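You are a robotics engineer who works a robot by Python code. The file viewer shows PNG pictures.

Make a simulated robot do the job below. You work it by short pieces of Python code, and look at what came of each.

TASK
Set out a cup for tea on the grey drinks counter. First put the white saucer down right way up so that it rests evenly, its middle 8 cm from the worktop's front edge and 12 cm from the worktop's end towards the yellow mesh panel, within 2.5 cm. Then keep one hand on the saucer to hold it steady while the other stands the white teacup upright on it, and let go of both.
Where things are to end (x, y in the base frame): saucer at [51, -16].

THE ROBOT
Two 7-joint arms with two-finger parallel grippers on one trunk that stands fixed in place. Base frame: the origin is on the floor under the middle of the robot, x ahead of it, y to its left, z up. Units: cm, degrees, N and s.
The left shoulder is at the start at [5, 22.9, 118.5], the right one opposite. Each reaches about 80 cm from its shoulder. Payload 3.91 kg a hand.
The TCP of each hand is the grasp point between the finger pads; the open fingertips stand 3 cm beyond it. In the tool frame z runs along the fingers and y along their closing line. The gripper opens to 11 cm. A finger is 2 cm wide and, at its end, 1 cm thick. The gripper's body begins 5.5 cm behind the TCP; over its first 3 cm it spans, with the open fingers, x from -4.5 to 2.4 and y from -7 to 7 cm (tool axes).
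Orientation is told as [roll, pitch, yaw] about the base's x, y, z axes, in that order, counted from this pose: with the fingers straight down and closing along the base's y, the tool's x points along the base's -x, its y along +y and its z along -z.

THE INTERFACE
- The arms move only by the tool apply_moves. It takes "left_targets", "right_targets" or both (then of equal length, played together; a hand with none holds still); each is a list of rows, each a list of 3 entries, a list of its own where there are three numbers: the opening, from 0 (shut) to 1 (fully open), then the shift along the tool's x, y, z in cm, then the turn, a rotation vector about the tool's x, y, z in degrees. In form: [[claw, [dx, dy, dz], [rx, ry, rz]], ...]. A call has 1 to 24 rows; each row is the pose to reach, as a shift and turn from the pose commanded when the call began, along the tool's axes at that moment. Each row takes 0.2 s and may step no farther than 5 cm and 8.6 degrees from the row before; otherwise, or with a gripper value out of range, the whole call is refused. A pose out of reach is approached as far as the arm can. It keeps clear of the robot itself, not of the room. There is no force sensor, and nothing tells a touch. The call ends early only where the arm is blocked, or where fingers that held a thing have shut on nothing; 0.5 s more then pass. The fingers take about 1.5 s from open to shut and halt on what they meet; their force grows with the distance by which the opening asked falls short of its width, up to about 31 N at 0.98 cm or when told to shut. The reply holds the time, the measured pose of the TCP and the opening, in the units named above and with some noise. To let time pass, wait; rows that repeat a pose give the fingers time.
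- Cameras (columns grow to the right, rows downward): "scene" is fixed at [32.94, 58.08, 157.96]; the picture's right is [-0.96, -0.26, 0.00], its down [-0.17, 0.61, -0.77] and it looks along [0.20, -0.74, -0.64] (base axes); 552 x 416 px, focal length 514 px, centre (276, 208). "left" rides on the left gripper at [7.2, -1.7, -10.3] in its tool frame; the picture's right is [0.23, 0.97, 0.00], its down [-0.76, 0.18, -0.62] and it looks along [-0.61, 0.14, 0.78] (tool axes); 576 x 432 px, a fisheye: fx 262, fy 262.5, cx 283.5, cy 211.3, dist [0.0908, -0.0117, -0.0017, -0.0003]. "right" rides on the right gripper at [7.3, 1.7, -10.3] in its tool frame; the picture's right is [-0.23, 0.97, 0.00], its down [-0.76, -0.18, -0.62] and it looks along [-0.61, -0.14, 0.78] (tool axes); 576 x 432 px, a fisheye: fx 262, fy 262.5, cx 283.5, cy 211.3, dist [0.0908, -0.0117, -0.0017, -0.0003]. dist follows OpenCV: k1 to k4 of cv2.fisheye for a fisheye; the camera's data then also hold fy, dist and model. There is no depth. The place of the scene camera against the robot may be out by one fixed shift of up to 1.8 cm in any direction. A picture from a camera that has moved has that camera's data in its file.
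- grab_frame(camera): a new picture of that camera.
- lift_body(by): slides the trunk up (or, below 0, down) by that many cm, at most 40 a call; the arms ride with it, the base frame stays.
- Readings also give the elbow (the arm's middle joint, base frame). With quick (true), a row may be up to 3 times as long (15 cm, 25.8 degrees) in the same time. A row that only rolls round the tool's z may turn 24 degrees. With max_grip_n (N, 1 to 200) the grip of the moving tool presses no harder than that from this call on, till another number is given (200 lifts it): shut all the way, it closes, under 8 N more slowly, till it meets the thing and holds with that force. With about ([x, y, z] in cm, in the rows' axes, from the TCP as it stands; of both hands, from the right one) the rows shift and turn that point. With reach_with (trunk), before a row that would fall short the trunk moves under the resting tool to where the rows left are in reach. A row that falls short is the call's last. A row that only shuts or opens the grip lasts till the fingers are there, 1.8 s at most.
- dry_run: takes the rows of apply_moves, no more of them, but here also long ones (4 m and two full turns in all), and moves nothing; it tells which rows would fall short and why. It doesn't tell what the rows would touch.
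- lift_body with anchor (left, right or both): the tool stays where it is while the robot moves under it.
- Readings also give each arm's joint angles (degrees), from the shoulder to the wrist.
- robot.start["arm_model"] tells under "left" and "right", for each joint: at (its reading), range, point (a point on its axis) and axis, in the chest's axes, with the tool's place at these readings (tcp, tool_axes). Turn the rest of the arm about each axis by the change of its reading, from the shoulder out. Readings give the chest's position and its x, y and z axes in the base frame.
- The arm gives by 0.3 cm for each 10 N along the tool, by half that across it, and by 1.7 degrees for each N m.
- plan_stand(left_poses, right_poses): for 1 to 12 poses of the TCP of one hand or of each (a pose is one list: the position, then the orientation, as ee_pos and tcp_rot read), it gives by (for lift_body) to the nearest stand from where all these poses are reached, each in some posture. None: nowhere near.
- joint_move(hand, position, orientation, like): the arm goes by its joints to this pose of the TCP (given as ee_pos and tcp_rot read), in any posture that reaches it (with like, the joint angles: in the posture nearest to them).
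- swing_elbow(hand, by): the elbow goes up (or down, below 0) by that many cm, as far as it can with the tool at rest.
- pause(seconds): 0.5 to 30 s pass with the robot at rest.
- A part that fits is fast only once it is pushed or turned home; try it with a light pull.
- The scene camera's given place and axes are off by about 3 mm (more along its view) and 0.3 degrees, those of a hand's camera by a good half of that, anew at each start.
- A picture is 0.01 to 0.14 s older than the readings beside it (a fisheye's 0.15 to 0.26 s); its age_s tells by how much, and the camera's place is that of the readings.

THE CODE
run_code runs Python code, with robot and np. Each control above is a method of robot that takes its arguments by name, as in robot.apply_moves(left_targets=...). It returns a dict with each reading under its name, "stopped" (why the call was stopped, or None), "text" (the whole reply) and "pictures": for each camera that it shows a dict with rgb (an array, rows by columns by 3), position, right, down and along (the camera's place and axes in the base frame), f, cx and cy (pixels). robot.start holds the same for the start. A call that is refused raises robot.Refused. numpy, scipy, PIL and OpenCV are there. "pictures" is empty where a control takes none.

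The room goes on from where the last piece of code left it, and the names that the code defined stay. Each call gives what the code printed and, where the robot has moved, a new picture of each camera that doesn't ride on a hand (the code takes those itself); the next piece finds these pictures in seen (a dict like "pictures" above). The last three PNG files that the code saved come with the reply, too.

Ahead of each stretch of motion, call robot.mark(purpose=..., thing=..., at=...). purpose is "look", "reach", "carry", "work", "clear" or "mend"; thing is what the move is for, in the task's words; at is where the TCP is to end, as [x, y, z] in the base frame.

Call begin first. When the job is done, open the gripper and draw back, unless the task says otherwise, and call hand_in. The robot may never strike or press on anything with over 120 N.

Request:
begin()

```text
The code runs in /workdir/runs/start0.
clock: 0.0
left_ee_pos: [39.2, 14.07, 120.04]
left_tcp_rot: [-0.1, -0.1, -0.1]
left_grip_width: 10.97
left_joint angles: [131.5, 37.2, -103.4, 103.6, -55.5, 94.9, -116.0]
left_elbow: [24.57, 40.06, 135.34]
right_ee_pos: [44.51, -18.17, 117.06]
right_tcp_rot: [0.1, 0.0, -0.1]
right_grip_width: 11.0
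right_joint angles: [105.8, 40.5, -78.9, 96.8, -74.7, 109.3, -119.9]
right_elbow: [28.84, -41.43, 125.46]
trunk travel left (down, up): [-40.5, 9.8]
chest position: [-0.02, 0.04, 118.47]
chest axes: [[1.0, 0.0, 0.0], [0.0, 1.0, 0.0], [0.0, 0.0, 1.0]]
at 0 s; pictures: scene
```

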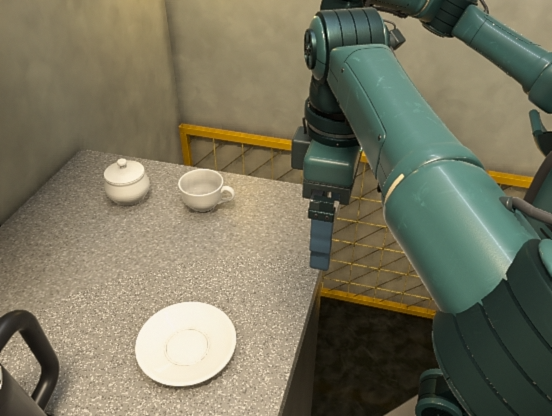

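```python
from PIL import Image
import cv2, pprint
print({k:v for k,v in robot.start.items() if k not in ('pictures',)})
pics={}
for c in ['scene','left','right']:
    r=robot.grab_frame(camera=c)
    p=r['pictures'][c]; pics[c]=p
    print(c,{k:v for k,v in p.items() if k!='rgb'})
    im=Image.fromarray(p['rgb']); im.resize((im.width*2,im.height*2),Image.LANCZOS).save(f'{c}0.png')
```

```text
{'stopped': None, 'text': 'clock: 0.0\nleft_ee_pos: [39.2, 14.07, 120.04]\nleft_tcp_rot: [-0.1, -0.1, -0.1]\nleft_grip_width: 10.97\nleft_joint angles: [131.5, 37.2, -103.4, 103.6, -55.5, 94.9, -116.0]\nleft_elbow: [24.57, 40.06, 135.34]\nright_ee_pos: [44.51, -18.17, 117.06]\nright_tcp_rot: [0.1, 0.0, -0.1]\nright_grip_width: 11.0\nright_joint angles: [105.8, 40.5, -78.9, 96.8, -74.7, 109.3, -119.9]\nright_elbow: [28.84, -41.43, 125.46]\ntrunk travel left (down, up): [-40.5, 9.8]\nchest position: [-0.02, 0.04, 118.47]\nchest axes: [[1.0, 0.0, 0.0], [0.0, 1.0, 0.0], [0.0, 0.0, 1.0]]', 'clock': 0.0, 'left_ee_pos': [39.2, 14.07, 120.04], 'left_tcp_rot': [-0.1, -0.1, -0.1], 'left_grip_width': 10.97, 'left_joint angles': [131.5, 37.2, -103.4, 103.6, -55.5, 94.9, -116.0], 'left_elbow': [24.57, 40.06, 135.34], 'right_ee_pos': [44.51, -18.17, 117.06], 'right_tcp_rot': [0.1, 0.0, -0.1], 'right_grip_width': 11.0, 'right_joint angles': [105.8, 40.5, -78.9, 96.8, -74.7, 109.3, -119.9], 'right_elbow': [28.84, -41.43, 125.46], 'trunk travel left (down, up)': [-40.5, 9.8], 'chest position': [-0.02, 0.04, 118.47], 'chest axes': [[1.0, 0.0, 0.0], [0.0, 1.0, 0.0], [0.0, 0.0, 1.0]], 'arm_model': {'left': {'at': [131.5, 37.17, -103.4, 103.62, -55.53, 94.89, -115.97], 'range': [[-66.0, 170.0], [-23.0, 147.0], [-147.0, 147.0], [2.0, 144.0], [-164.0, 164.0], [-115.0, 115.0], [-172.0, 172.0]], 'point':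 [[5.0, 16.46, 0.0], [5.0, 22.9, 0.0], [10.55, 28.52, 4.91], [24.69, 40.08, 16.8], [30.32, 32.29, 18.75], [39.22, 14.02, 20.49], [39.23, 14.02, 14.99]], 'axis': [[0.0, -1.0, 0.0], [-0.6626, 0.0, 0.749], [-0.5968, -0.6042, -0.528], [0.5397, 0.1847, -0.8214], [-0.4365, 0.8956, -0.0854], [0.8989, 0.4381, 0.0001], [-0.0001, 0.0001, 1.0]], 'slides': [False, False, False, False, False, False, False], 'tcp': [39.23, 14.02, 1.49], 'tool_axes': [[-1.0, -0.0002, -0.0001], [-0.0002, 1.0, -0.0001], [0.0001, -0.0001, -1.0]]}, 'right': {'at': [105.84, 40.54, -78.93, 96.76, -74.73, 109.34, -119.85], 'range': [[-66.0, 170.0], [-23.0, 147.0], [-147.0, 147.0], [2.0, 144.0], [-164.0, 164.0], [-115.0, 115.0], [-172.0, 172.0]], 'point': [[5.0, -16.46, 0.0], [5.0, -22.9, 0.0], [11.8, -28.94, 1.93], [28.79, -41.56, 7.15], [34.9, -34.83, 10.83], [44.51, -18.16, 17.6], [44.51, -18.15, 12.1]], 'axis': [[0.0, -1.0, 0.0], [0.2729, 0.0, -0.962], [0.7311, -0.6499, 0.2074], [-0.3879, -0.146, 0.91], [0.4713, 0.8171, 0.332], [-0.8663, 0.4995, 0.0003], [0.0002, 0.0009, -1.0]], 'slides': [False, False, False, False, False, False, False], 'tcp': [44.51, -18.14, -1.4], 'tool_axes': [[-1.0, 0.002, -0.0002], [0.002, 1.0, 0.0009], [0.0002, 0.0009, -1.0]]}}}
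scene {'position': array([ 32.94,  58.08, 157.96]), 'right': array([-0.9645, -0.2642,  0.    ]), 'down': array([-0.1679,  0.613 , -0.772 ]), 'along': array([ 0.204 , -0.7446, -0.6356]), 'f': 514.0, 'cx': 276.0, 'cy': 208.0, 'age_s': 0.069}
left {'position': array([ 32.09,  12.38, 130.38]), 'right': array([-0.2267,  0.974 , -0.0015]), 'down': array([0.7614, 0.1782, 0.6233]), 'along': array([ 0.6074,  0.1402, -0.782 ]), 'f': 262.0, 'cx': 283.5, 'cy': 211.3, 'fy': 262.5, 'dist': array([ 0.0908, -0.0117, -0.0017, -0.0003]), 'model': 'fisheye', 'age_s': 0.187}
right {'position': array([ 37.32, -16.35, 127.47]), 'right': array([2.299e-01, 9.732e-01, 3.000e-04]), 'down': array([ 0.7609, -0.18  ,  0.6234]), 'along': array([ 0.6068, -0.1431, -0.7819]), 'f': 262.0, 'cx': 283.5, 'cy': 211.3, 'fy': 262.5, 'dist': array([ 0.0908, -0.0117, -0.0017, -0.0003]), 'model': 'fisheye', 'age_s': 0.172}
at 0 s; pictures: scene0.png, left0.png, right0.png
```

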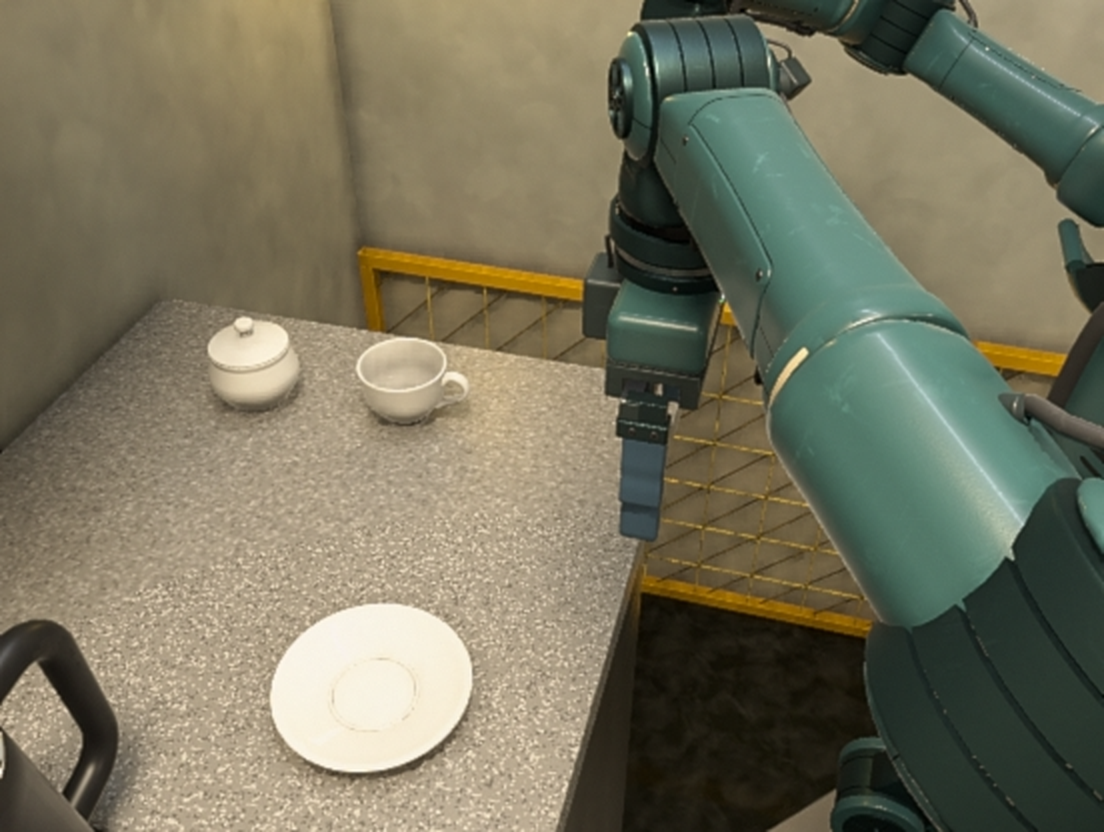

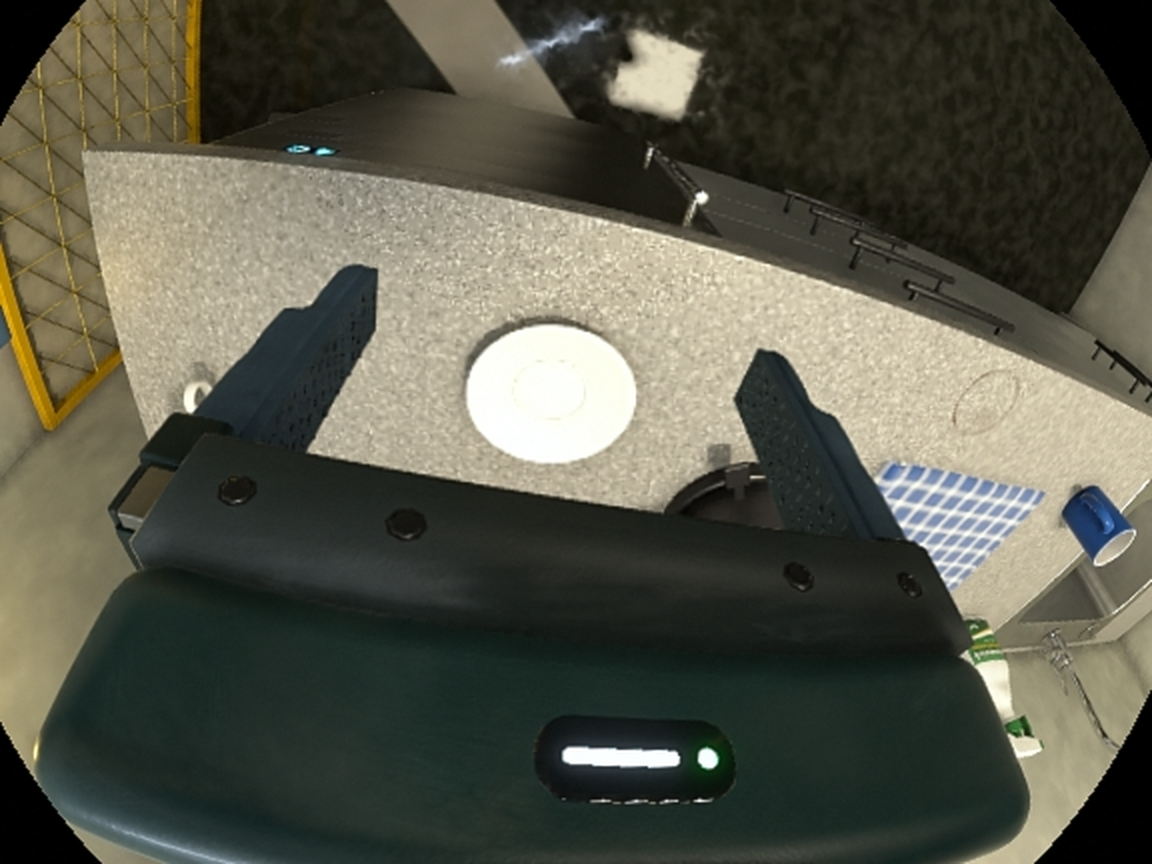

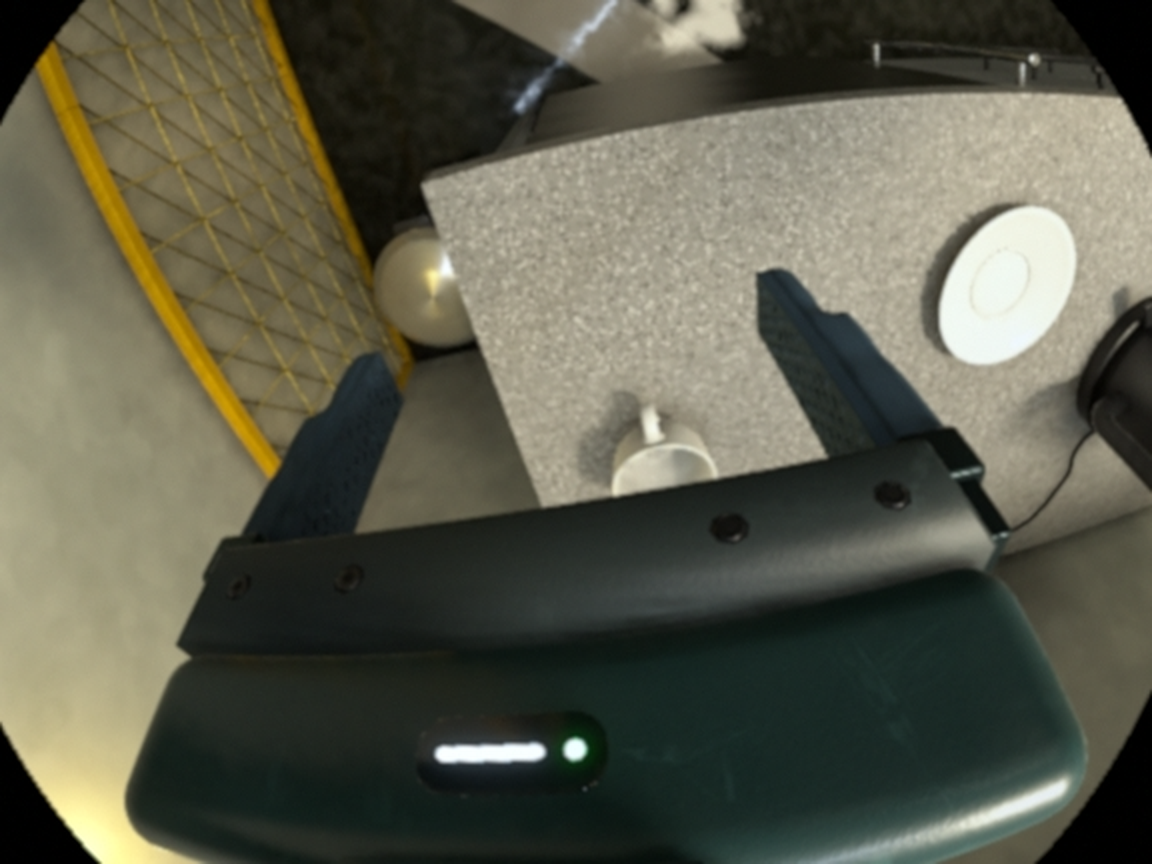

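```python
from scipy.spatial.transform import Rotation as Rot
from scipy.optimize import least_squares
def ray(p,u,v):
    if p.get('model')=='fisheye':
        K=np.array([[p['f'],0,p['cx']],[0,p['fy'],p['cy']],[0,0,1.]])
        xd=(u-p['cx'])/p['f']; yd=(v-p['cy'])/p['fy']; td=np.hypot(xd,yd); k=p['dist']
        th=td
        for _ in range(20):
            f=th*(1+k[0]*th**2+k[1]*th**4+k[2]*th**6+k[3]*th**8)-td
            df=1+3*k[0]*th**2+5*k[1]*th**4+7*k[2]*th**6+9*k[3]*th**8
            th-=f/df
        d=np.array([np.sin(th)*xd/max(td,1e-9),np.sin(th)*yd/max(td,1e-9),np.cos(th)])
    else:
        d=np.array([(u-p['cx'])/p['f'],(v-p['cy'])/p['f'],1.])
    w=d[0]*np.array(p['right'])+d[1]*np.array(p['down'])+d[2]*np.array(p['along'])
    return np.array(p['position'],float),w/np.linalg.norm(w)
def proj(p,X):
    X=np.atleast_2d(X)-np.array(p['position'])
    x=X@np.array(p['right']);y=X@np.array(p['down']);z=X@np.array(p['along'])
    if p.get('model')=='fisheye':
        r=np.hypot(x,y);th=np.arctan2(r,z);k=p['dist']
        td=th*(1+k[0]*th**2+k[1]*th**4+k[2]*th**6+k[3]*th**8)
        return np.c_[p['cx']+p['f']*td*x/np.maximum(r,1e-9),p['cy']+p['fy']*td*y/np.maximum(r,1e-9)]
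    return np.c_[p['cx']+p['f']*x/z,p['cy']+p['f']*y/z]
def onz(p,u,v,z):
    o,d=ray(p,u,v); return o+d*(z-o[2])/d[2]
def tri(obs):
    A=np.zeros((3,3));b=np.zeros(3);rs=[ray(*o) for o in obs]
    for o,d in rs:
        M=np.eye(3)-np.outer(d,d);A+=M;b+=M@o
    X=np.linalg.solve(A,b)
    return X,[round(np.linalg.norm(np.cross(X-o,d)),2) for o,d in rs]
def crop(p,box,s,name,pts=None,grid=True):
    x0,y0,x1,y1=box
    im=cv2.resize(p['rgb'][y0:y1,x0:x1],None,fx=s,fy=s,interpolation=cv2.INTER_CUBIC).copy()
    if grid:
      for x in range((x0//10+1)*10,x1,10):
        X=int((x-x0+.5)*s);cv2.line(im,(X,0),(X,8),(255,0,0),1);cv2.putText(im,str(x),(X-12,20),0,.38,(255,0,0),1)
      for y in range((y0//10+1)*10,y1,10):
        Y=int((y-y0+.5)*s);cv2.line(im,(0,Y),(8,Y),(255,0,0),1);cv2.putText(im,str(y),(10,Y+4),0,.38,(255,0,0),1)
    if pts is not None:
        for u,v in pts: cv2.circle(im,(int((u-x0+.5)*s),int((v-y0+.5)*s)),1,(255,0,0),-1)
    Image.fromarray(im).save(name)
crop(pics['scene'],(125,290,245,400),8,'a.png')
crop(pics['scene'],(165,155,245,225),12,'b.png')
crop(pics['right'],(455,90,555,195),9,'c.png')
print('corner',tri([(pics['left'],41.5,75.5),(pics['right'],211,91.5)]))
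print('saucer ring',tri([(pics['left'],274.5,194.5),(pics['right'],499.5,141.5)]),tri([(pics['left'],274.5,194.5),(pics['right'],499.5,141.5),(pics['scene'],187,347)]))
```

```text
corner (array([ 42.90416804, -27.81863055,  91.19966104]), [np.float64(0.1), np.float64(0.1)])
saucer ring (array([58.90350574, 16.89116128, 91.44723432]), [np.float64(0.01), np.float64(0.01)]) (array([58.48780609, 16.56948206, 92.00521969]), [np.float64(0.26), np.float64(0.19), np.float64(0.17)])
at 0 s; pictures: a.png, b.png, c.png
```

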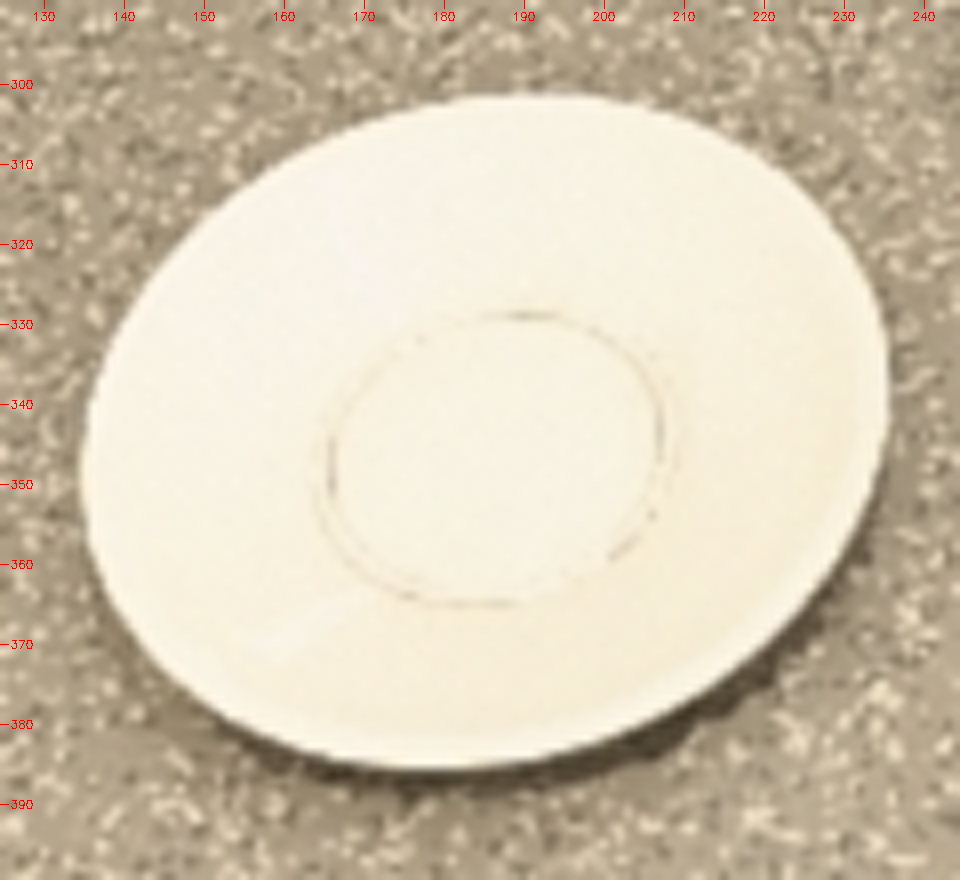

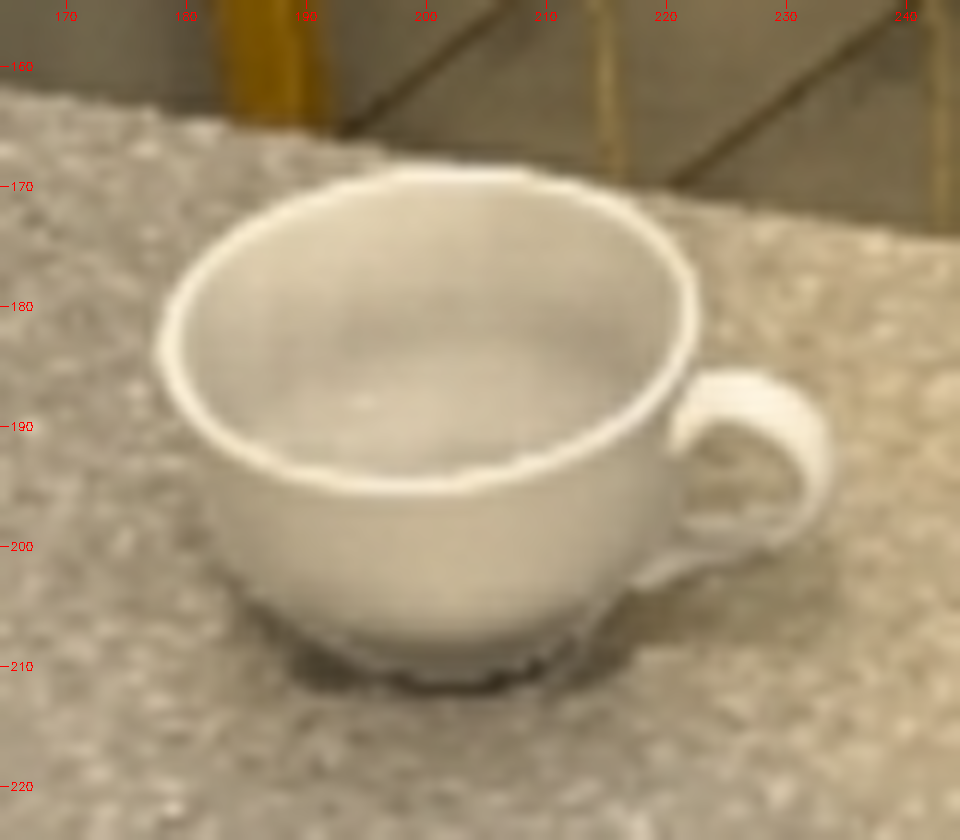

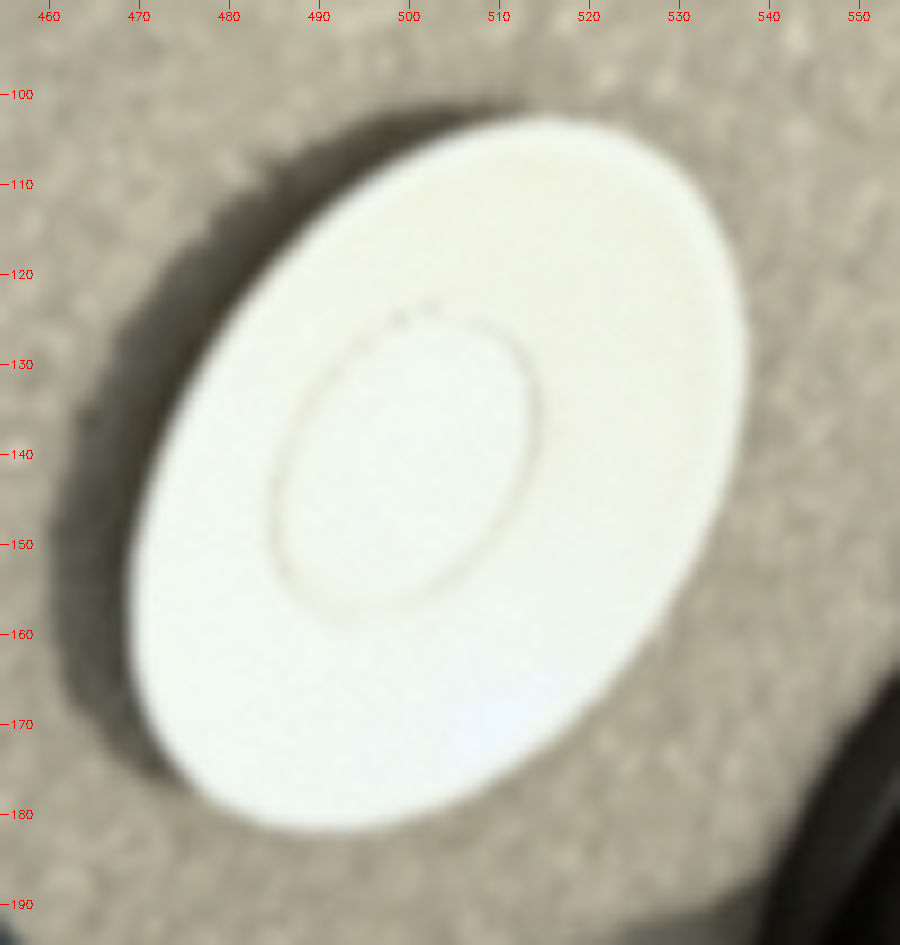

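```python
def avg(c,n=6):
    ps=[robot.grab_frame(camera=c)['pictures'][c] for _ in range(n)]
    p=dict(ps[0]); p['rgb']=np.mean([q['rgb'].astype(float) for q in ps],0).round().astype(np.uint8)
    for k in ['position','right','down','along']: p[k]=np.mean([q[k] for q in ps],0)
    return p
P0={c:avg(c) for c in ['scene','left','right']}
from scipy.ndimage import map_coordinates, gaussian_filter
def edgepts(p,c,rmin,rmax,n=72,ch=None):
    g=p['rgb'].astype(float).mean(2) if ch is None else p['rgb'][...,ch].astype(float)
    out=[]
    for a in np.linspace(0,2*np.pi,n,endpoint=False):
        rs=np.arange(rmin,rmax,.1)
        v=map_coordinates(g,[c[1]+rs*np.sin(a),c[0]+rs*np.cos(a)],order=1)
        dv=v[15:]-v[:-15]
        i=np.where(dv<-25)[0]
        if len(i)==0: continue
        j=i[0]+np.argmin(dv[i[0]:i[0]+20]); r=rs[j]+.75
        out.append((c[0]+r*np.cos(a),c[1]+r*np.sin(a)))
    return np.array(out)
E={'scene':edgepts(P0['scene'],(186,344),30,60,ch=2),'left':edgepts(P0['left'],(275,196),24,50,ch=2),'right':edgepts(P0['right'],(503,142),22,50,ch=2)}
def circ_res(x,cams,shift=False):
    res=[]
    for c in cams:
        p=dict(P0[c])
        if c=='scene' and shift: p['position']=p['position']+x[4:7]
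        pts=np.array([onz(p,u,v,x[2]) for u,v in E[c]])
        res+=list(np.hypot(pts[:,0]-x[0],pts[:,1]-x[1])-x[3])
    if shift: res+=list(x[4:7]*.05)
    return res
for cams in [('left','right'),('left','right','scene')]:
    s=least_squares(circ_res,[59,17,93,7.5],args=(cams,),loss='soft_l1',f_scale=.1);print(cams,s.x,np.std(s.fun))
s=least_squares(circ_res,[59,17,93,7.5,0,0,0],args=(('left','right','scene'),True),loss='soft_l1',f_scale=.1);print(s.x,np.std(s.fun))
crop(P0['left'],(225,145,330,245),9,'a.png',E['left'])
crop(P0['right'],(285,185,375,260),11,'b.png')
crop(P0['left'],(20,55,130,230),6,'c.png')
```

```text
('left', 'right') [58.96304449 17.04464656 92.89365973  7.52590554] 0.08440723000310316
('left', 'right', 'scene') [58.477914   16.50028171 93.54756503  7.43803567] 0.2207163811835726
[58.96258626 17.04430253 92.89421131  7.52571673  0.59507629  0.55913494
 -0.85581731] 0.07549440116237574
at 0 s; pictures: a.png, b.png, c.png
```

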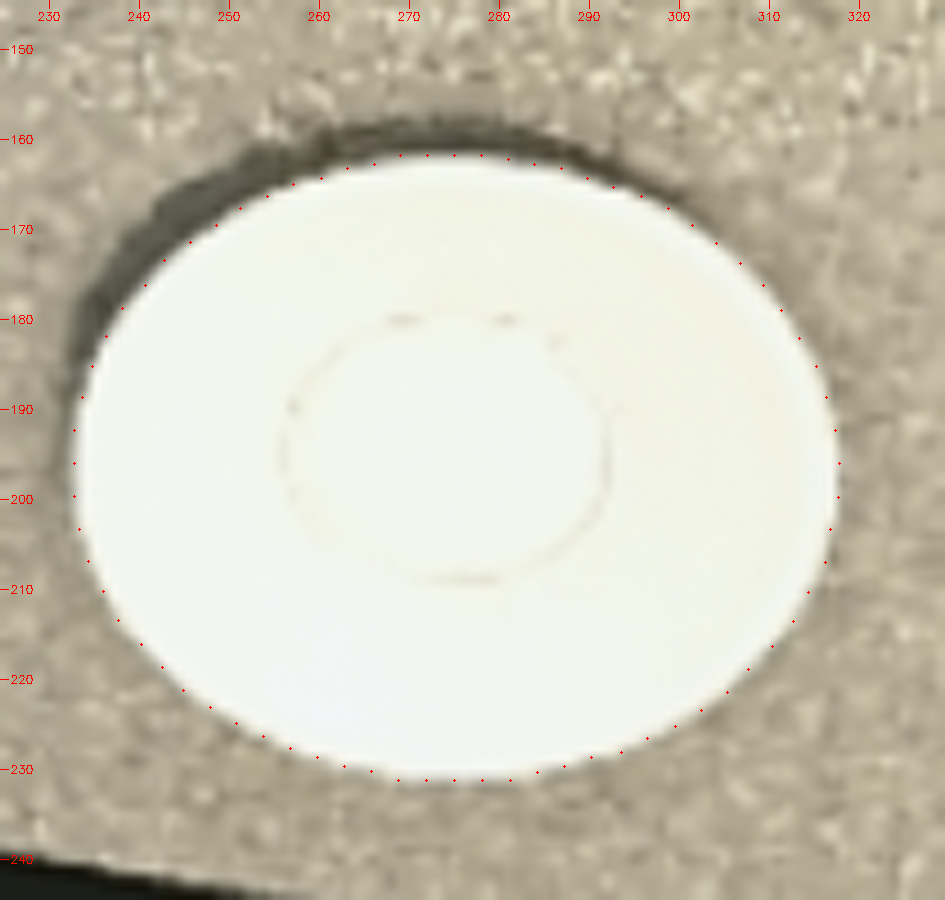

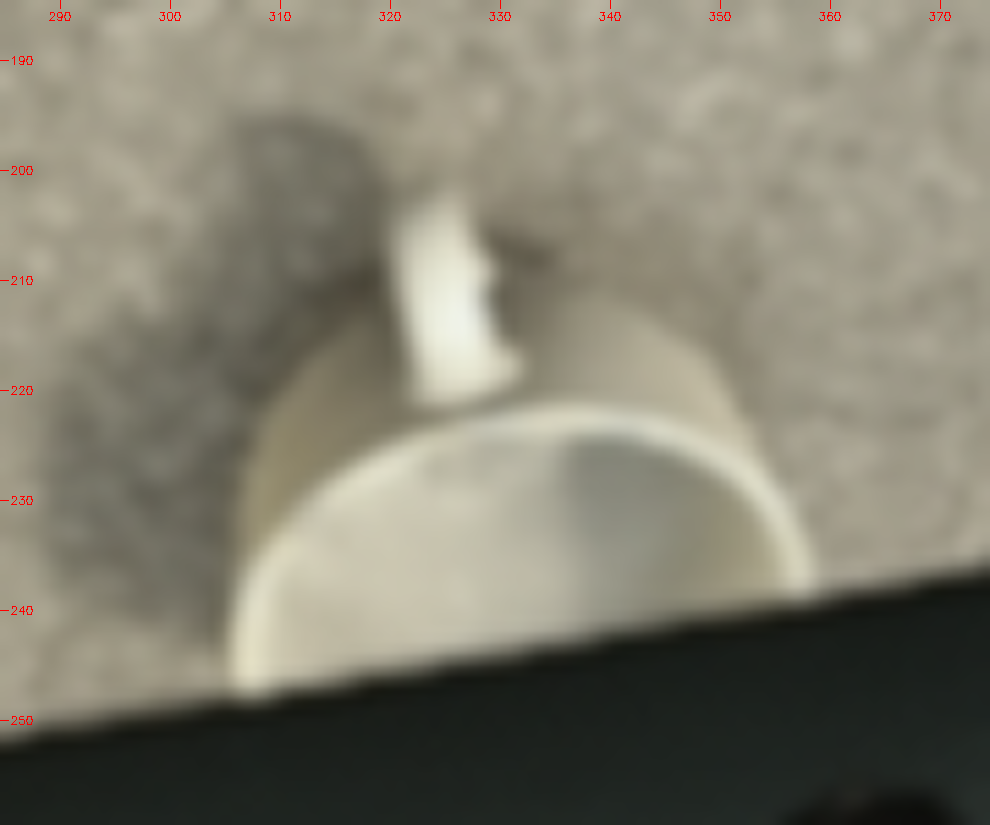

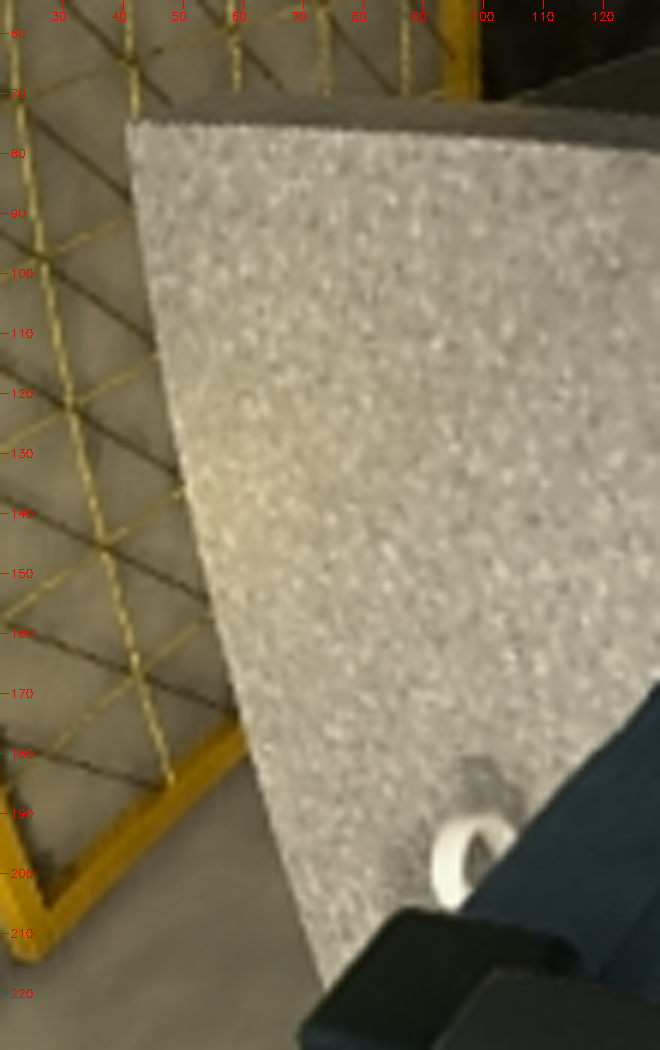

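```python
SH=np.array([.6,.56,-.86])
def sc(p):
    p=dict(p);p['position']=np.array(p['position'])+SH;return p
def ortho(p,z,xr,yr,res=.1):
    xs=np.arange(*xr,res);ys=np.arange(*yr,res);X,Y=np.meshgrid(xs,ys,indexing='ij')
    uv=proj(p,np.c_[X.ravel(),Y.ravel(),np.full(X.size,z)]).astype(np.float32)
    return cv2.remap(p['rgb'],uv[:,0].reshape(X.shape),uv[:,1].reshape(X.shape),cv2.INTER_CUBIC)
def bp(a,s1=2,s2=8):
    g=a.astype(np.float32).mean(2);return (gaussian_filter(g,s1)-gaussian_filter(g,s2)).astype(np.float32)
def match(pa,pb,z,xr,yr,m=1.5,res=.1):
    a=bp(ortho(pa,z,(xr[0]-m,xr[1]+m),(yr[0]-m,yr[1]+m),res));b=bp(ortho(pb,z,(xr[0]-m,xr[1]+m),(yr[0]-m,yr[1]+m),res))
    k=int(round(m/res));r=cv2.matchTemplate(a,b[k:-k,k:-k],cv2.TM_CCOEFF_NORMED)
    i,j=np.unravel_index(r.argmax(),r.shape)
    di=dj=0
    if 0<i<r.shape[0]-1 and 0<j<r.shape[1]-1:
        di=.5*(r[i-1,j]-r[i+1,j])/(r[i-1,j]-2*r[i,j]+r[i+1,j]);dj=.5*(r[i,j-1]-r[i,j+1])/(r[i,j-1]-2*r[i,j]+r[i,j+1])
    d=np.array([(i+di-k)*res,(j+dj-k)*res,0]);c=np.array([np.mean(xr),np.mean(yr),z])
    return r.max(),proj(pa,c+d)[0],proj(pb,c)[0]
S0=sc(P0['scene'])
for xr,yr in [((45,51),(-10,-4)),((45,51),(-3,3)),((45,51),(3,9)),((45,50),(10,16)),((45,50),(17,23)),((52,58),(2,7)),((45,51),(-20,-14))]:
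    cc,ua,ub=match(P0['left'],P0['right'],91,xr,yr)
    c2,us,ub2=match(S0,P0['right'],91,xr,yr)
    print(round(cc,2),tri([(P0['left'],*ua),(P0['right'],*ub)]),round(c2,2),tri([(S0,*us),(P0['right'],*ub2)]))
# cup rim (centre line of bright rim)
rs=[(178.6,183.5),(181,178),(187,173.3),(195,170),(203,169),(210,170),(217,173),(221,177.5),(222,181),(220,186),(215,190.5),(208,193.7),(199,195),(190,194),(184,191.5),(180,187.5)]
rr=[(307.3,246),(308,239),(311,233),(316,228.5),(322,225),(329,223),(336,222.3),(343,223.3),(350,226.5),(355,231.5),(357.3,237)]
def f(x):
    res=[]
    for p,ps in [(S0,rs),(P0['right'],rr)]:
        pts=np.array([onz(p,u,v,x[2]) for u,v in ps]);res+=list(np.hypot(pts[:,0]-x[0],pts[:,1]-x[1])-x[3])
    return res
s=least_squares(f,[68,-16,97,4.3]);print(s.x,np.std(s.fun))
print('handle',tri([(S0,233,193),(P0['right'],324,204)]),tri([(S0,226.5,186.5),(P0['right'],325,215)]))
print('foot front',onz(S0,202,211.3,91))
for u,v in [(122,161),(104,182),(150,182),(126,204)]: print('sugar',onz(S0,u,v,91),onz(S0,u,v,95),onz(S0,u,v,100))
for c,n in [('left','a'),('right','b')]:
    Image.fromarray(ortho(P0[c],91,(35,100),(-35,60))[::-1,::-1]).save(n+'.png')
Image.fromarray(ortho(S0,91,(35,100),(-35,60))[::-1,::-1]).save('c.png')
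```

```text
0.95 (array([48.00932688, -7.03409085, 91.18757571]), [np.float64(0.06), np.float64(0.06)]) 0.57 (array([48.08856472, -6.97869153, 90.92125091]), [np.float64(0.06), np.float64(0.06)])
0.39 (array([ 4.80320252e+01, -1.32606500e-02,  9.10604583e+01]), [np.float64(0.05), np.float64(0.05)]) 0.92 (array([4.80520400e+01, 3.27112436e-02, 9.09314471e+01]), [np.float64(0.03), np.float64(0.03)])
0.93 (array([48.03131665,  5.97836279, 91.06261545]), [np.float64(0.05), np.float64(0.05)]) 0.9 (array([48.04931526,  6.05217003, 90.91868739]), [np.float64(0.02), np.float64(0.02)])
0.93 (array([47.53089828, 12.98701753, 91.03691661]), [np.float64(0.04), np.float64(0.04)]) 0.92 (array([47.55099113, 13.06330922, 90.92602843]), [np.float64(0.03), np.float64(0.03)])
0.9 (array([47.5289808 , 20.03105032, 90.97989858]), [np.float64(0.02), np.float64(0.02)]) 0.9 (array([47.55317465, 20.10786915, 90.89525048]), [np.float64(0.02), np.float64(0.02)])
0.96 (array([55.0640494 ,  4.50181916, 91.05046907]), [np.float64(0.08), np.float64(0.08)]) 0.92 (array([55.10498386,  4.56502601, 90.89490076]), [np.float64(0.05), np.float64(0.05)])
0.96 (array([ 47.98267389, -16.98422842,  91.30454952]), [np.float64(0.07), np.float64(0.07)]) 0.3 (array([ 48.13839384, -17.00801046,  90.8496203 ]), [np.float64(0.09), np.float64(0.09)])
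[ 69.15486723 -15.56678126  97.07412088   4.23832081] 0.07793688888518441
handle (array([ 62.55153123, -15.84740363,  95.28818155]), [np.float64(0.18), np.float64(0.18)]) (array([ 63.85532102, -16.01441506,  96.45162518]), [np.float64(0.22), np.float64(0.22)])
foot front [ 68.8088047 -13.8652431  91.       ]
sugar [ 93.00891005 -25.76728993  91.        ] [ 89.41018629 -20.65943577  95.        ] [ 84.9117816  -14.27461808 100.        ]
sugar [ 92.84711752 -17.50426546  91.        ] [ 89.25818454 -12.89644305  95.        ] [ 84.77201831  -7.13666502 100.        ]
sugar [ 83.28284419 -20.12415247  91.        ] [ 80.27268721 -15.35778923  95.        ] [ 76.50999097  -9.39983519 100.        ]
sugar [ 84.64587256 -11.9406026   91.        ] [81.55323276 -7.66946175 95.        ] [ 77.68743302  -2.33053568 100.        ]
at 0 s; pictures: a.png, b.png, c.png
```

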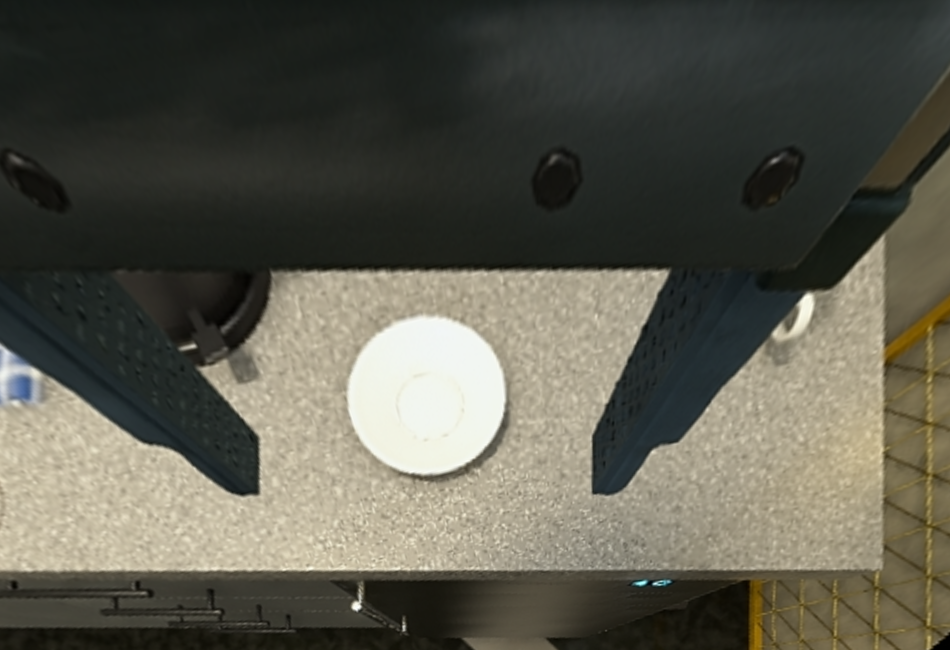

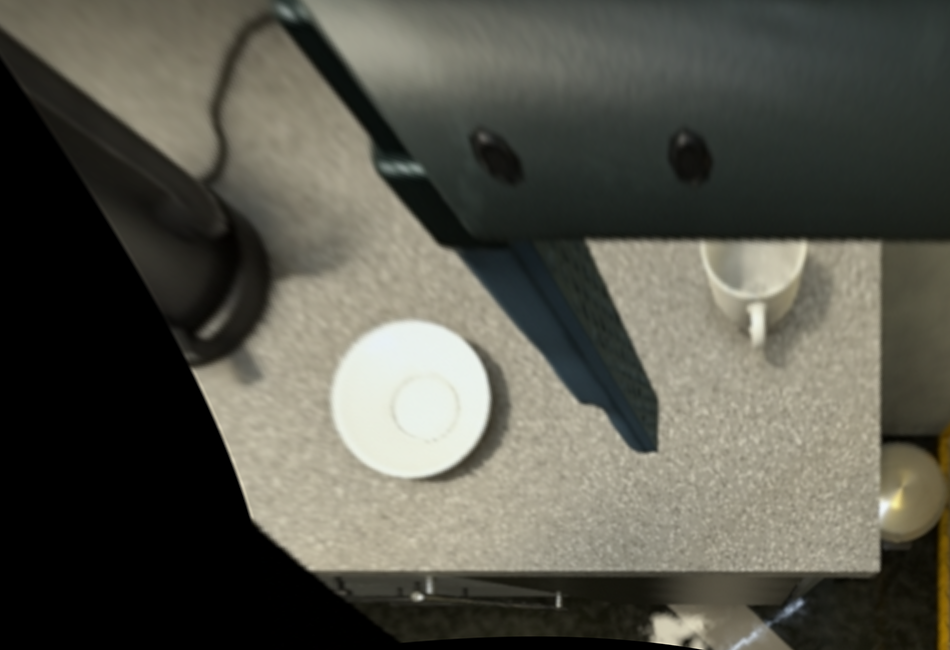

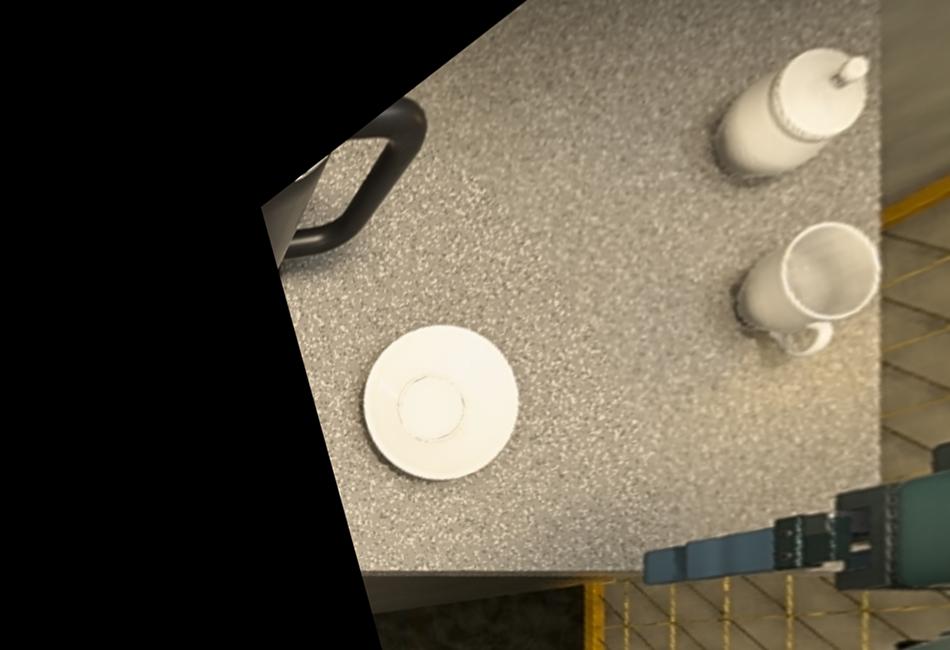

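```python
R0=np.array([[-1,0,0],[0,1,0],[0,0,-1.]])
def rpy2R(r): return Rot.from_euler('xyz',r,degrees=True).as_matrix()@R0
def R2rpy(R): return Rot.from_matrix(R@R0.T).as_euler('xyz',degrees=True)
def toolplane(p,pos,R,xt,yr=(-9,9),zr=(-8,4),res=.02):
    ys=np.arange(*yr,res);zs=np.arange(*zr,res);Z,Y=np.meshgrid(zs,ys,indexing='ij')
    W=np.array(pos)+np.c_[np.full(Y.size,xt),Y.ravel(),Z.ravel()]@R.T
    uv=proj(p,W).astype(np.float32)
    im=cv2.remap(p['rgb'],uv[:,0].reshape(Y.shape),uv[:,1].reshape(Y.shape),cv2.INTER_CUBIC)
    im=(255*(im/255.)**.6).astype(np.uint8)
    for y in range(yr[0],yr[1]):
        X=int((y-yr[0])/res);cv2.line(im,(X,0),(X,im.shape[0]),(255,0,0),1);cv2.putText(im,str(y),(X+2,12),0,.4,(255,255,0),1)
    for z in range(zr[0],zr[1]):
        Yy=int((z-zr[0])/res);cv2.line(im,(0,Yy),(im.shape[1],Yy),(255,0,0),1);cv2.putText(im,str(z),(2,Yy+12),0,.4,(255,255,0),1)
    return im
Image.fromarray(toolplane(P0['left'],[39.23,14.04,120.02],R0,1.0)).save('a.png')
Image.fromarray(toolplane(P0['left'],[39.23,14.04,120.02],R0,2.4,zr=(-14,0))).save('b.png')
crop(P0['scene'],(280,90,375,280),6,'c.png')
```

```text
at 0 s; pictures: a.png, b.png, c.png
```

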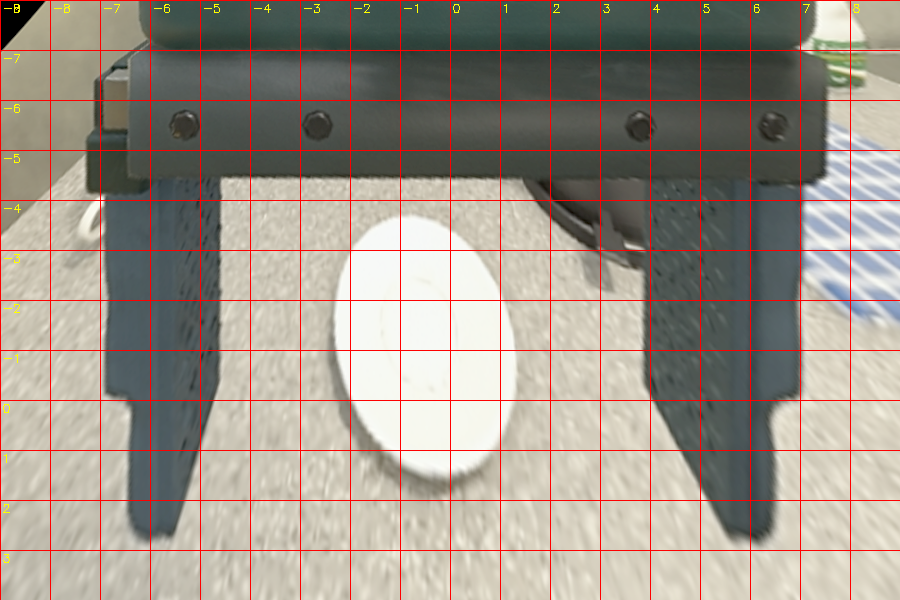

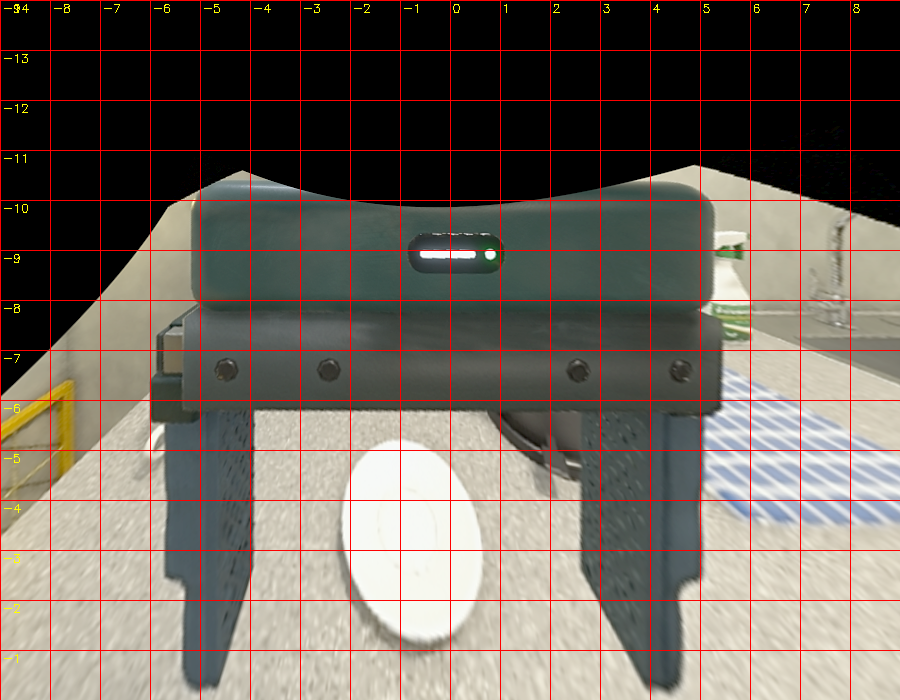

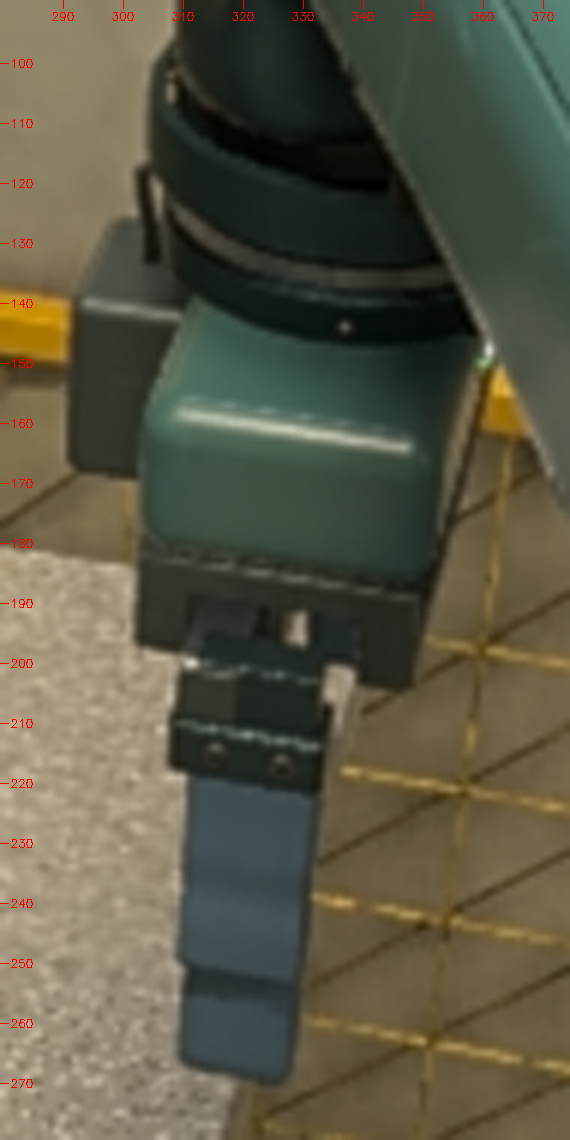

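```python
cmd={'left':[np.array([39.23,14.04,120.0]),R0.copy(),1.0],'right':[np.array([44.51,-18.15,117.08]),R0.copy(),1.0]}
def Rside(alpha,yaw,opt):
    a=np.radians(alpha);z=np.array([np.cos(a),0,-np.sin(a)]);x=np.array([0,opt,0.]);y=np.cross(z,x)
    return Rot.from_euler('z',yaw,degrees=True).as_matrix()@np.c_[x,y,z]
def row(h,p,R,g):
    p0,Rc,_=cmd[h]
    return [float(g),(Rc.T@(np.array(p)-p0)).tolist(),Rot.from_matrix(Rc.T@R).as_rotvec(degrees=True).tolist()]
SC=np.array([58.96,17.04]);TG=np.array([51,-16.])
def dirv(y): return np.array([np.cos(np.radians(y)),np.sin(np.radians(y))])
for opt in (1,-1):
  for y0,y1 in [(0,-30),(-15,-40)]:
    ps=[(np.r_[SC-15*dirv(y0),98],Rside(25,y0,opt)),(np.r_[SC-9.4*dirv(y0),94.5],Rside(25,y0,opt)),(np.r_[SC-10*dirv(y0),99],Rside(22,y0,opt)),(np.r_[TG-8.8*dirv(y1),97],Rside(19,y1,opt)),(np.r_[TG-8.8*dirv(y1),93.2],Rside(19,y1,opt)),(np.r_[TG-16*dirv(y1),96],Rside(19,y1,opt))]
    r=robot.dry_run(left_targets=[row('left',p,R,.3) for p,R in ps])
    print(opt,y0,r['text'],'\n')
```

```text
1 0 left hand would fall short: row 1, 2, 3, 4, 5, 6 (row 1: joint 3, 5 at its end (1 is at the shoulder); short by 1.2 cm and 6.0 degrees; another posture of the arm reaches the last pose; with reach_with the robot looks for a place from which the rows are in reach) 

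1 -15 left hand would fall short: row 1, 2, 3, 4, 5, 6 (row 1: joint 4, 5, 7 at its end (1 is at the shoulder); short by 3.5 cm and 17.0 degrees; another posture of the arm reaches the last pose; with reach_with the robot looks for a place from which the rows are in reach) 

-1 0 left hand would fall short: row 1, 2, 3, 4, 5, 6 (row 1: joint 5 at its end (1 is at the shoulder); short by 3.1 cm and 14.0 degrees; another posture of the arm reaches the last pose; with reach_with the robot looks for a place from which the rows are in reach) 

-1 -15 left hand would fall short: row 1, 4, 5, 6 (row 1: joint 5 at its end (1 is at the shoulder); short by 2.7 cm and 11.0 degrees; another posture of the arm reaches the last pose; with reach_with the robot looks for a place from which the rows are in reach)
at 0 s; pictures: scene
```

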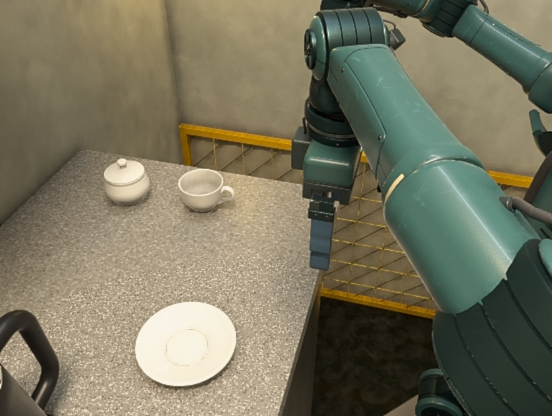

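```python
np.set_printoptions(precision=2,suppress=True,linewidth=160)
AM=robot.start['arm_model'];CH=np.array([0,0,118.5])
def fk(h,q,ch=None):
    m=AM[h];R=np.eye(3);t=np.zeros(3);pts=[]
    for i in range(7):
        p=np.array(m['point'][i]);a=np.array(m['axis'][i]);a=a/np.linalg.norm(a)
        pts.append(R@p+t)
        Ri=Rot.from_rotvec(a*np.radians(q[i]-m['at'][i])).as_matrix()
        t=R@(p-Ri@p)+t;R=R@Ri
    c=CH if ch is None else ch
    return R@np.array(m['tcp'])+t+c,R@np.array(m['tool_axes']).T,np.array(pts)+c
def ik(h,p,R,q0,w=.002,ch=None):
    rg=np.array(AM[h]['range']);q0=np.clip(q0,rg[:,0]+.1,rg[:,1]-.1)
    def f(q):
        P,Q,_=fk(h,q,ch);return np.r_[P-p,Rot.from_matrix(Q@R.T).as_rotvec(degrees=True)*.3,(q-q0)*w]
    s=least_squares(f,q0,bounds=(rg[:,0],rg[:,1]),max_nfev=60);return s.x,np.linalg.norm(s.fun[:6])
rng=np.random.default_rng(0)
def sols(h,p,R,n=25):
    rg=np.array(AM[h]['range']);out=[]
    for _ in range(n):
        q,e=ik(h,p,R,rng.uniform(rg[:,0],rg[:,1]))
        if e<.05: out.append(q)
    return sorted(out,key=lambda q:(q[5]>0,q[2]))
for opt in (1,-1):
    for nm,p,R in [('pick',np.r_[SC-9.4*dirv(-15),94.5],Rside(25,-15,opt)),('place',np.r_[TG-8.8*dirv(-40),93.2],Rside(19,-40,opt))]:
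        print(opt,nm)
        for q in sols('left',p,R,18): print(q.round(),fk('left',q)[2][3].round())
```

```text
1 pick
[ 51.  62. -79. 123.  -3. -48. -10.] [ 18.  49. 108.]
[  2.  21. -11. 123.  16. -55. -81.] [ 8. 34. 90.]
[   1.  -11.    8.  123.   18.  -64. -118.] [ 8. 17. 88.]
[   2.   19.   -9.  123. -164.   55.   96.] [ 8. 33. 89.]
[   2.   19.   -9.  123. -164.   55.   96.] [ 8. 33. 89.]
[   1.   -9.    7.  123. -162.   64.   64.] [ 8. 18. 88.]
1 place
[ 108.  -13. -147.  109.   -6.  -65.   61.] [ 34.  15. 126.]
[  80.   13. -118.  109.  -12.  -59.   17.] [ 35.  28. 112.]
[  4.  -6. -39. 109.   0. -45. -93.] [ 9. 18. 88.]
-1 pick
[ 107.   46. -147.  123.  -15.  -54. -143.] [ 27.  44. 123.]
[ 55.  62. -83. 123.  -4. -48. 172.] [ 19.  49. 109.]
[  4. -23.  16. 123.  17. -68.  48.] [ 9. 11. 90.]
[  4. -23.  16. 123.  17. -68.  48.] [ 9. 11. 90.]
[   2.   20.  -10.  123. -164.   55.  -83.] [ 8. 33. 89.]
[   2.   20.  -10.  123. -164.   55.  -83.] [ 8. 33. 89.]
[   2.   20.  -10.  123. -164.   55.  -83.] [ 8. 33. 89.]
[   1.   16.   -7.  123. -164.   56.  -88.] [ 8. 31. 89.]
[-66. 144.  22. 123. 163.  57.  50.] [ 29.  41. 127.]
-1 place
[  73.   16. -110.  109.  -13.  -57. -172.] [ 34.  30. 109.]
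[ 36.  17. -72. 109. -11. -49. 143.] [23. 30. 94.]
[ 21.   9. -56. 109.  -7. -47. 120.] [17. 26. 90.]
[ -2. -14. -32. 109.   3. -45.  73.] [ 6. 14. 89.]
[ -6. -21. -28. 109.   6. -46.  61.] [ 4. 11. 90.]
[ -7. -23. -27. 109.   6. -46.  58.] [ 3. 10. 90.]
[ -7. -23. -26. 109.   6. -46.  58.] [ 3. 10. 90.]
at 0 s; pictures: none, as the robot has not moved
```

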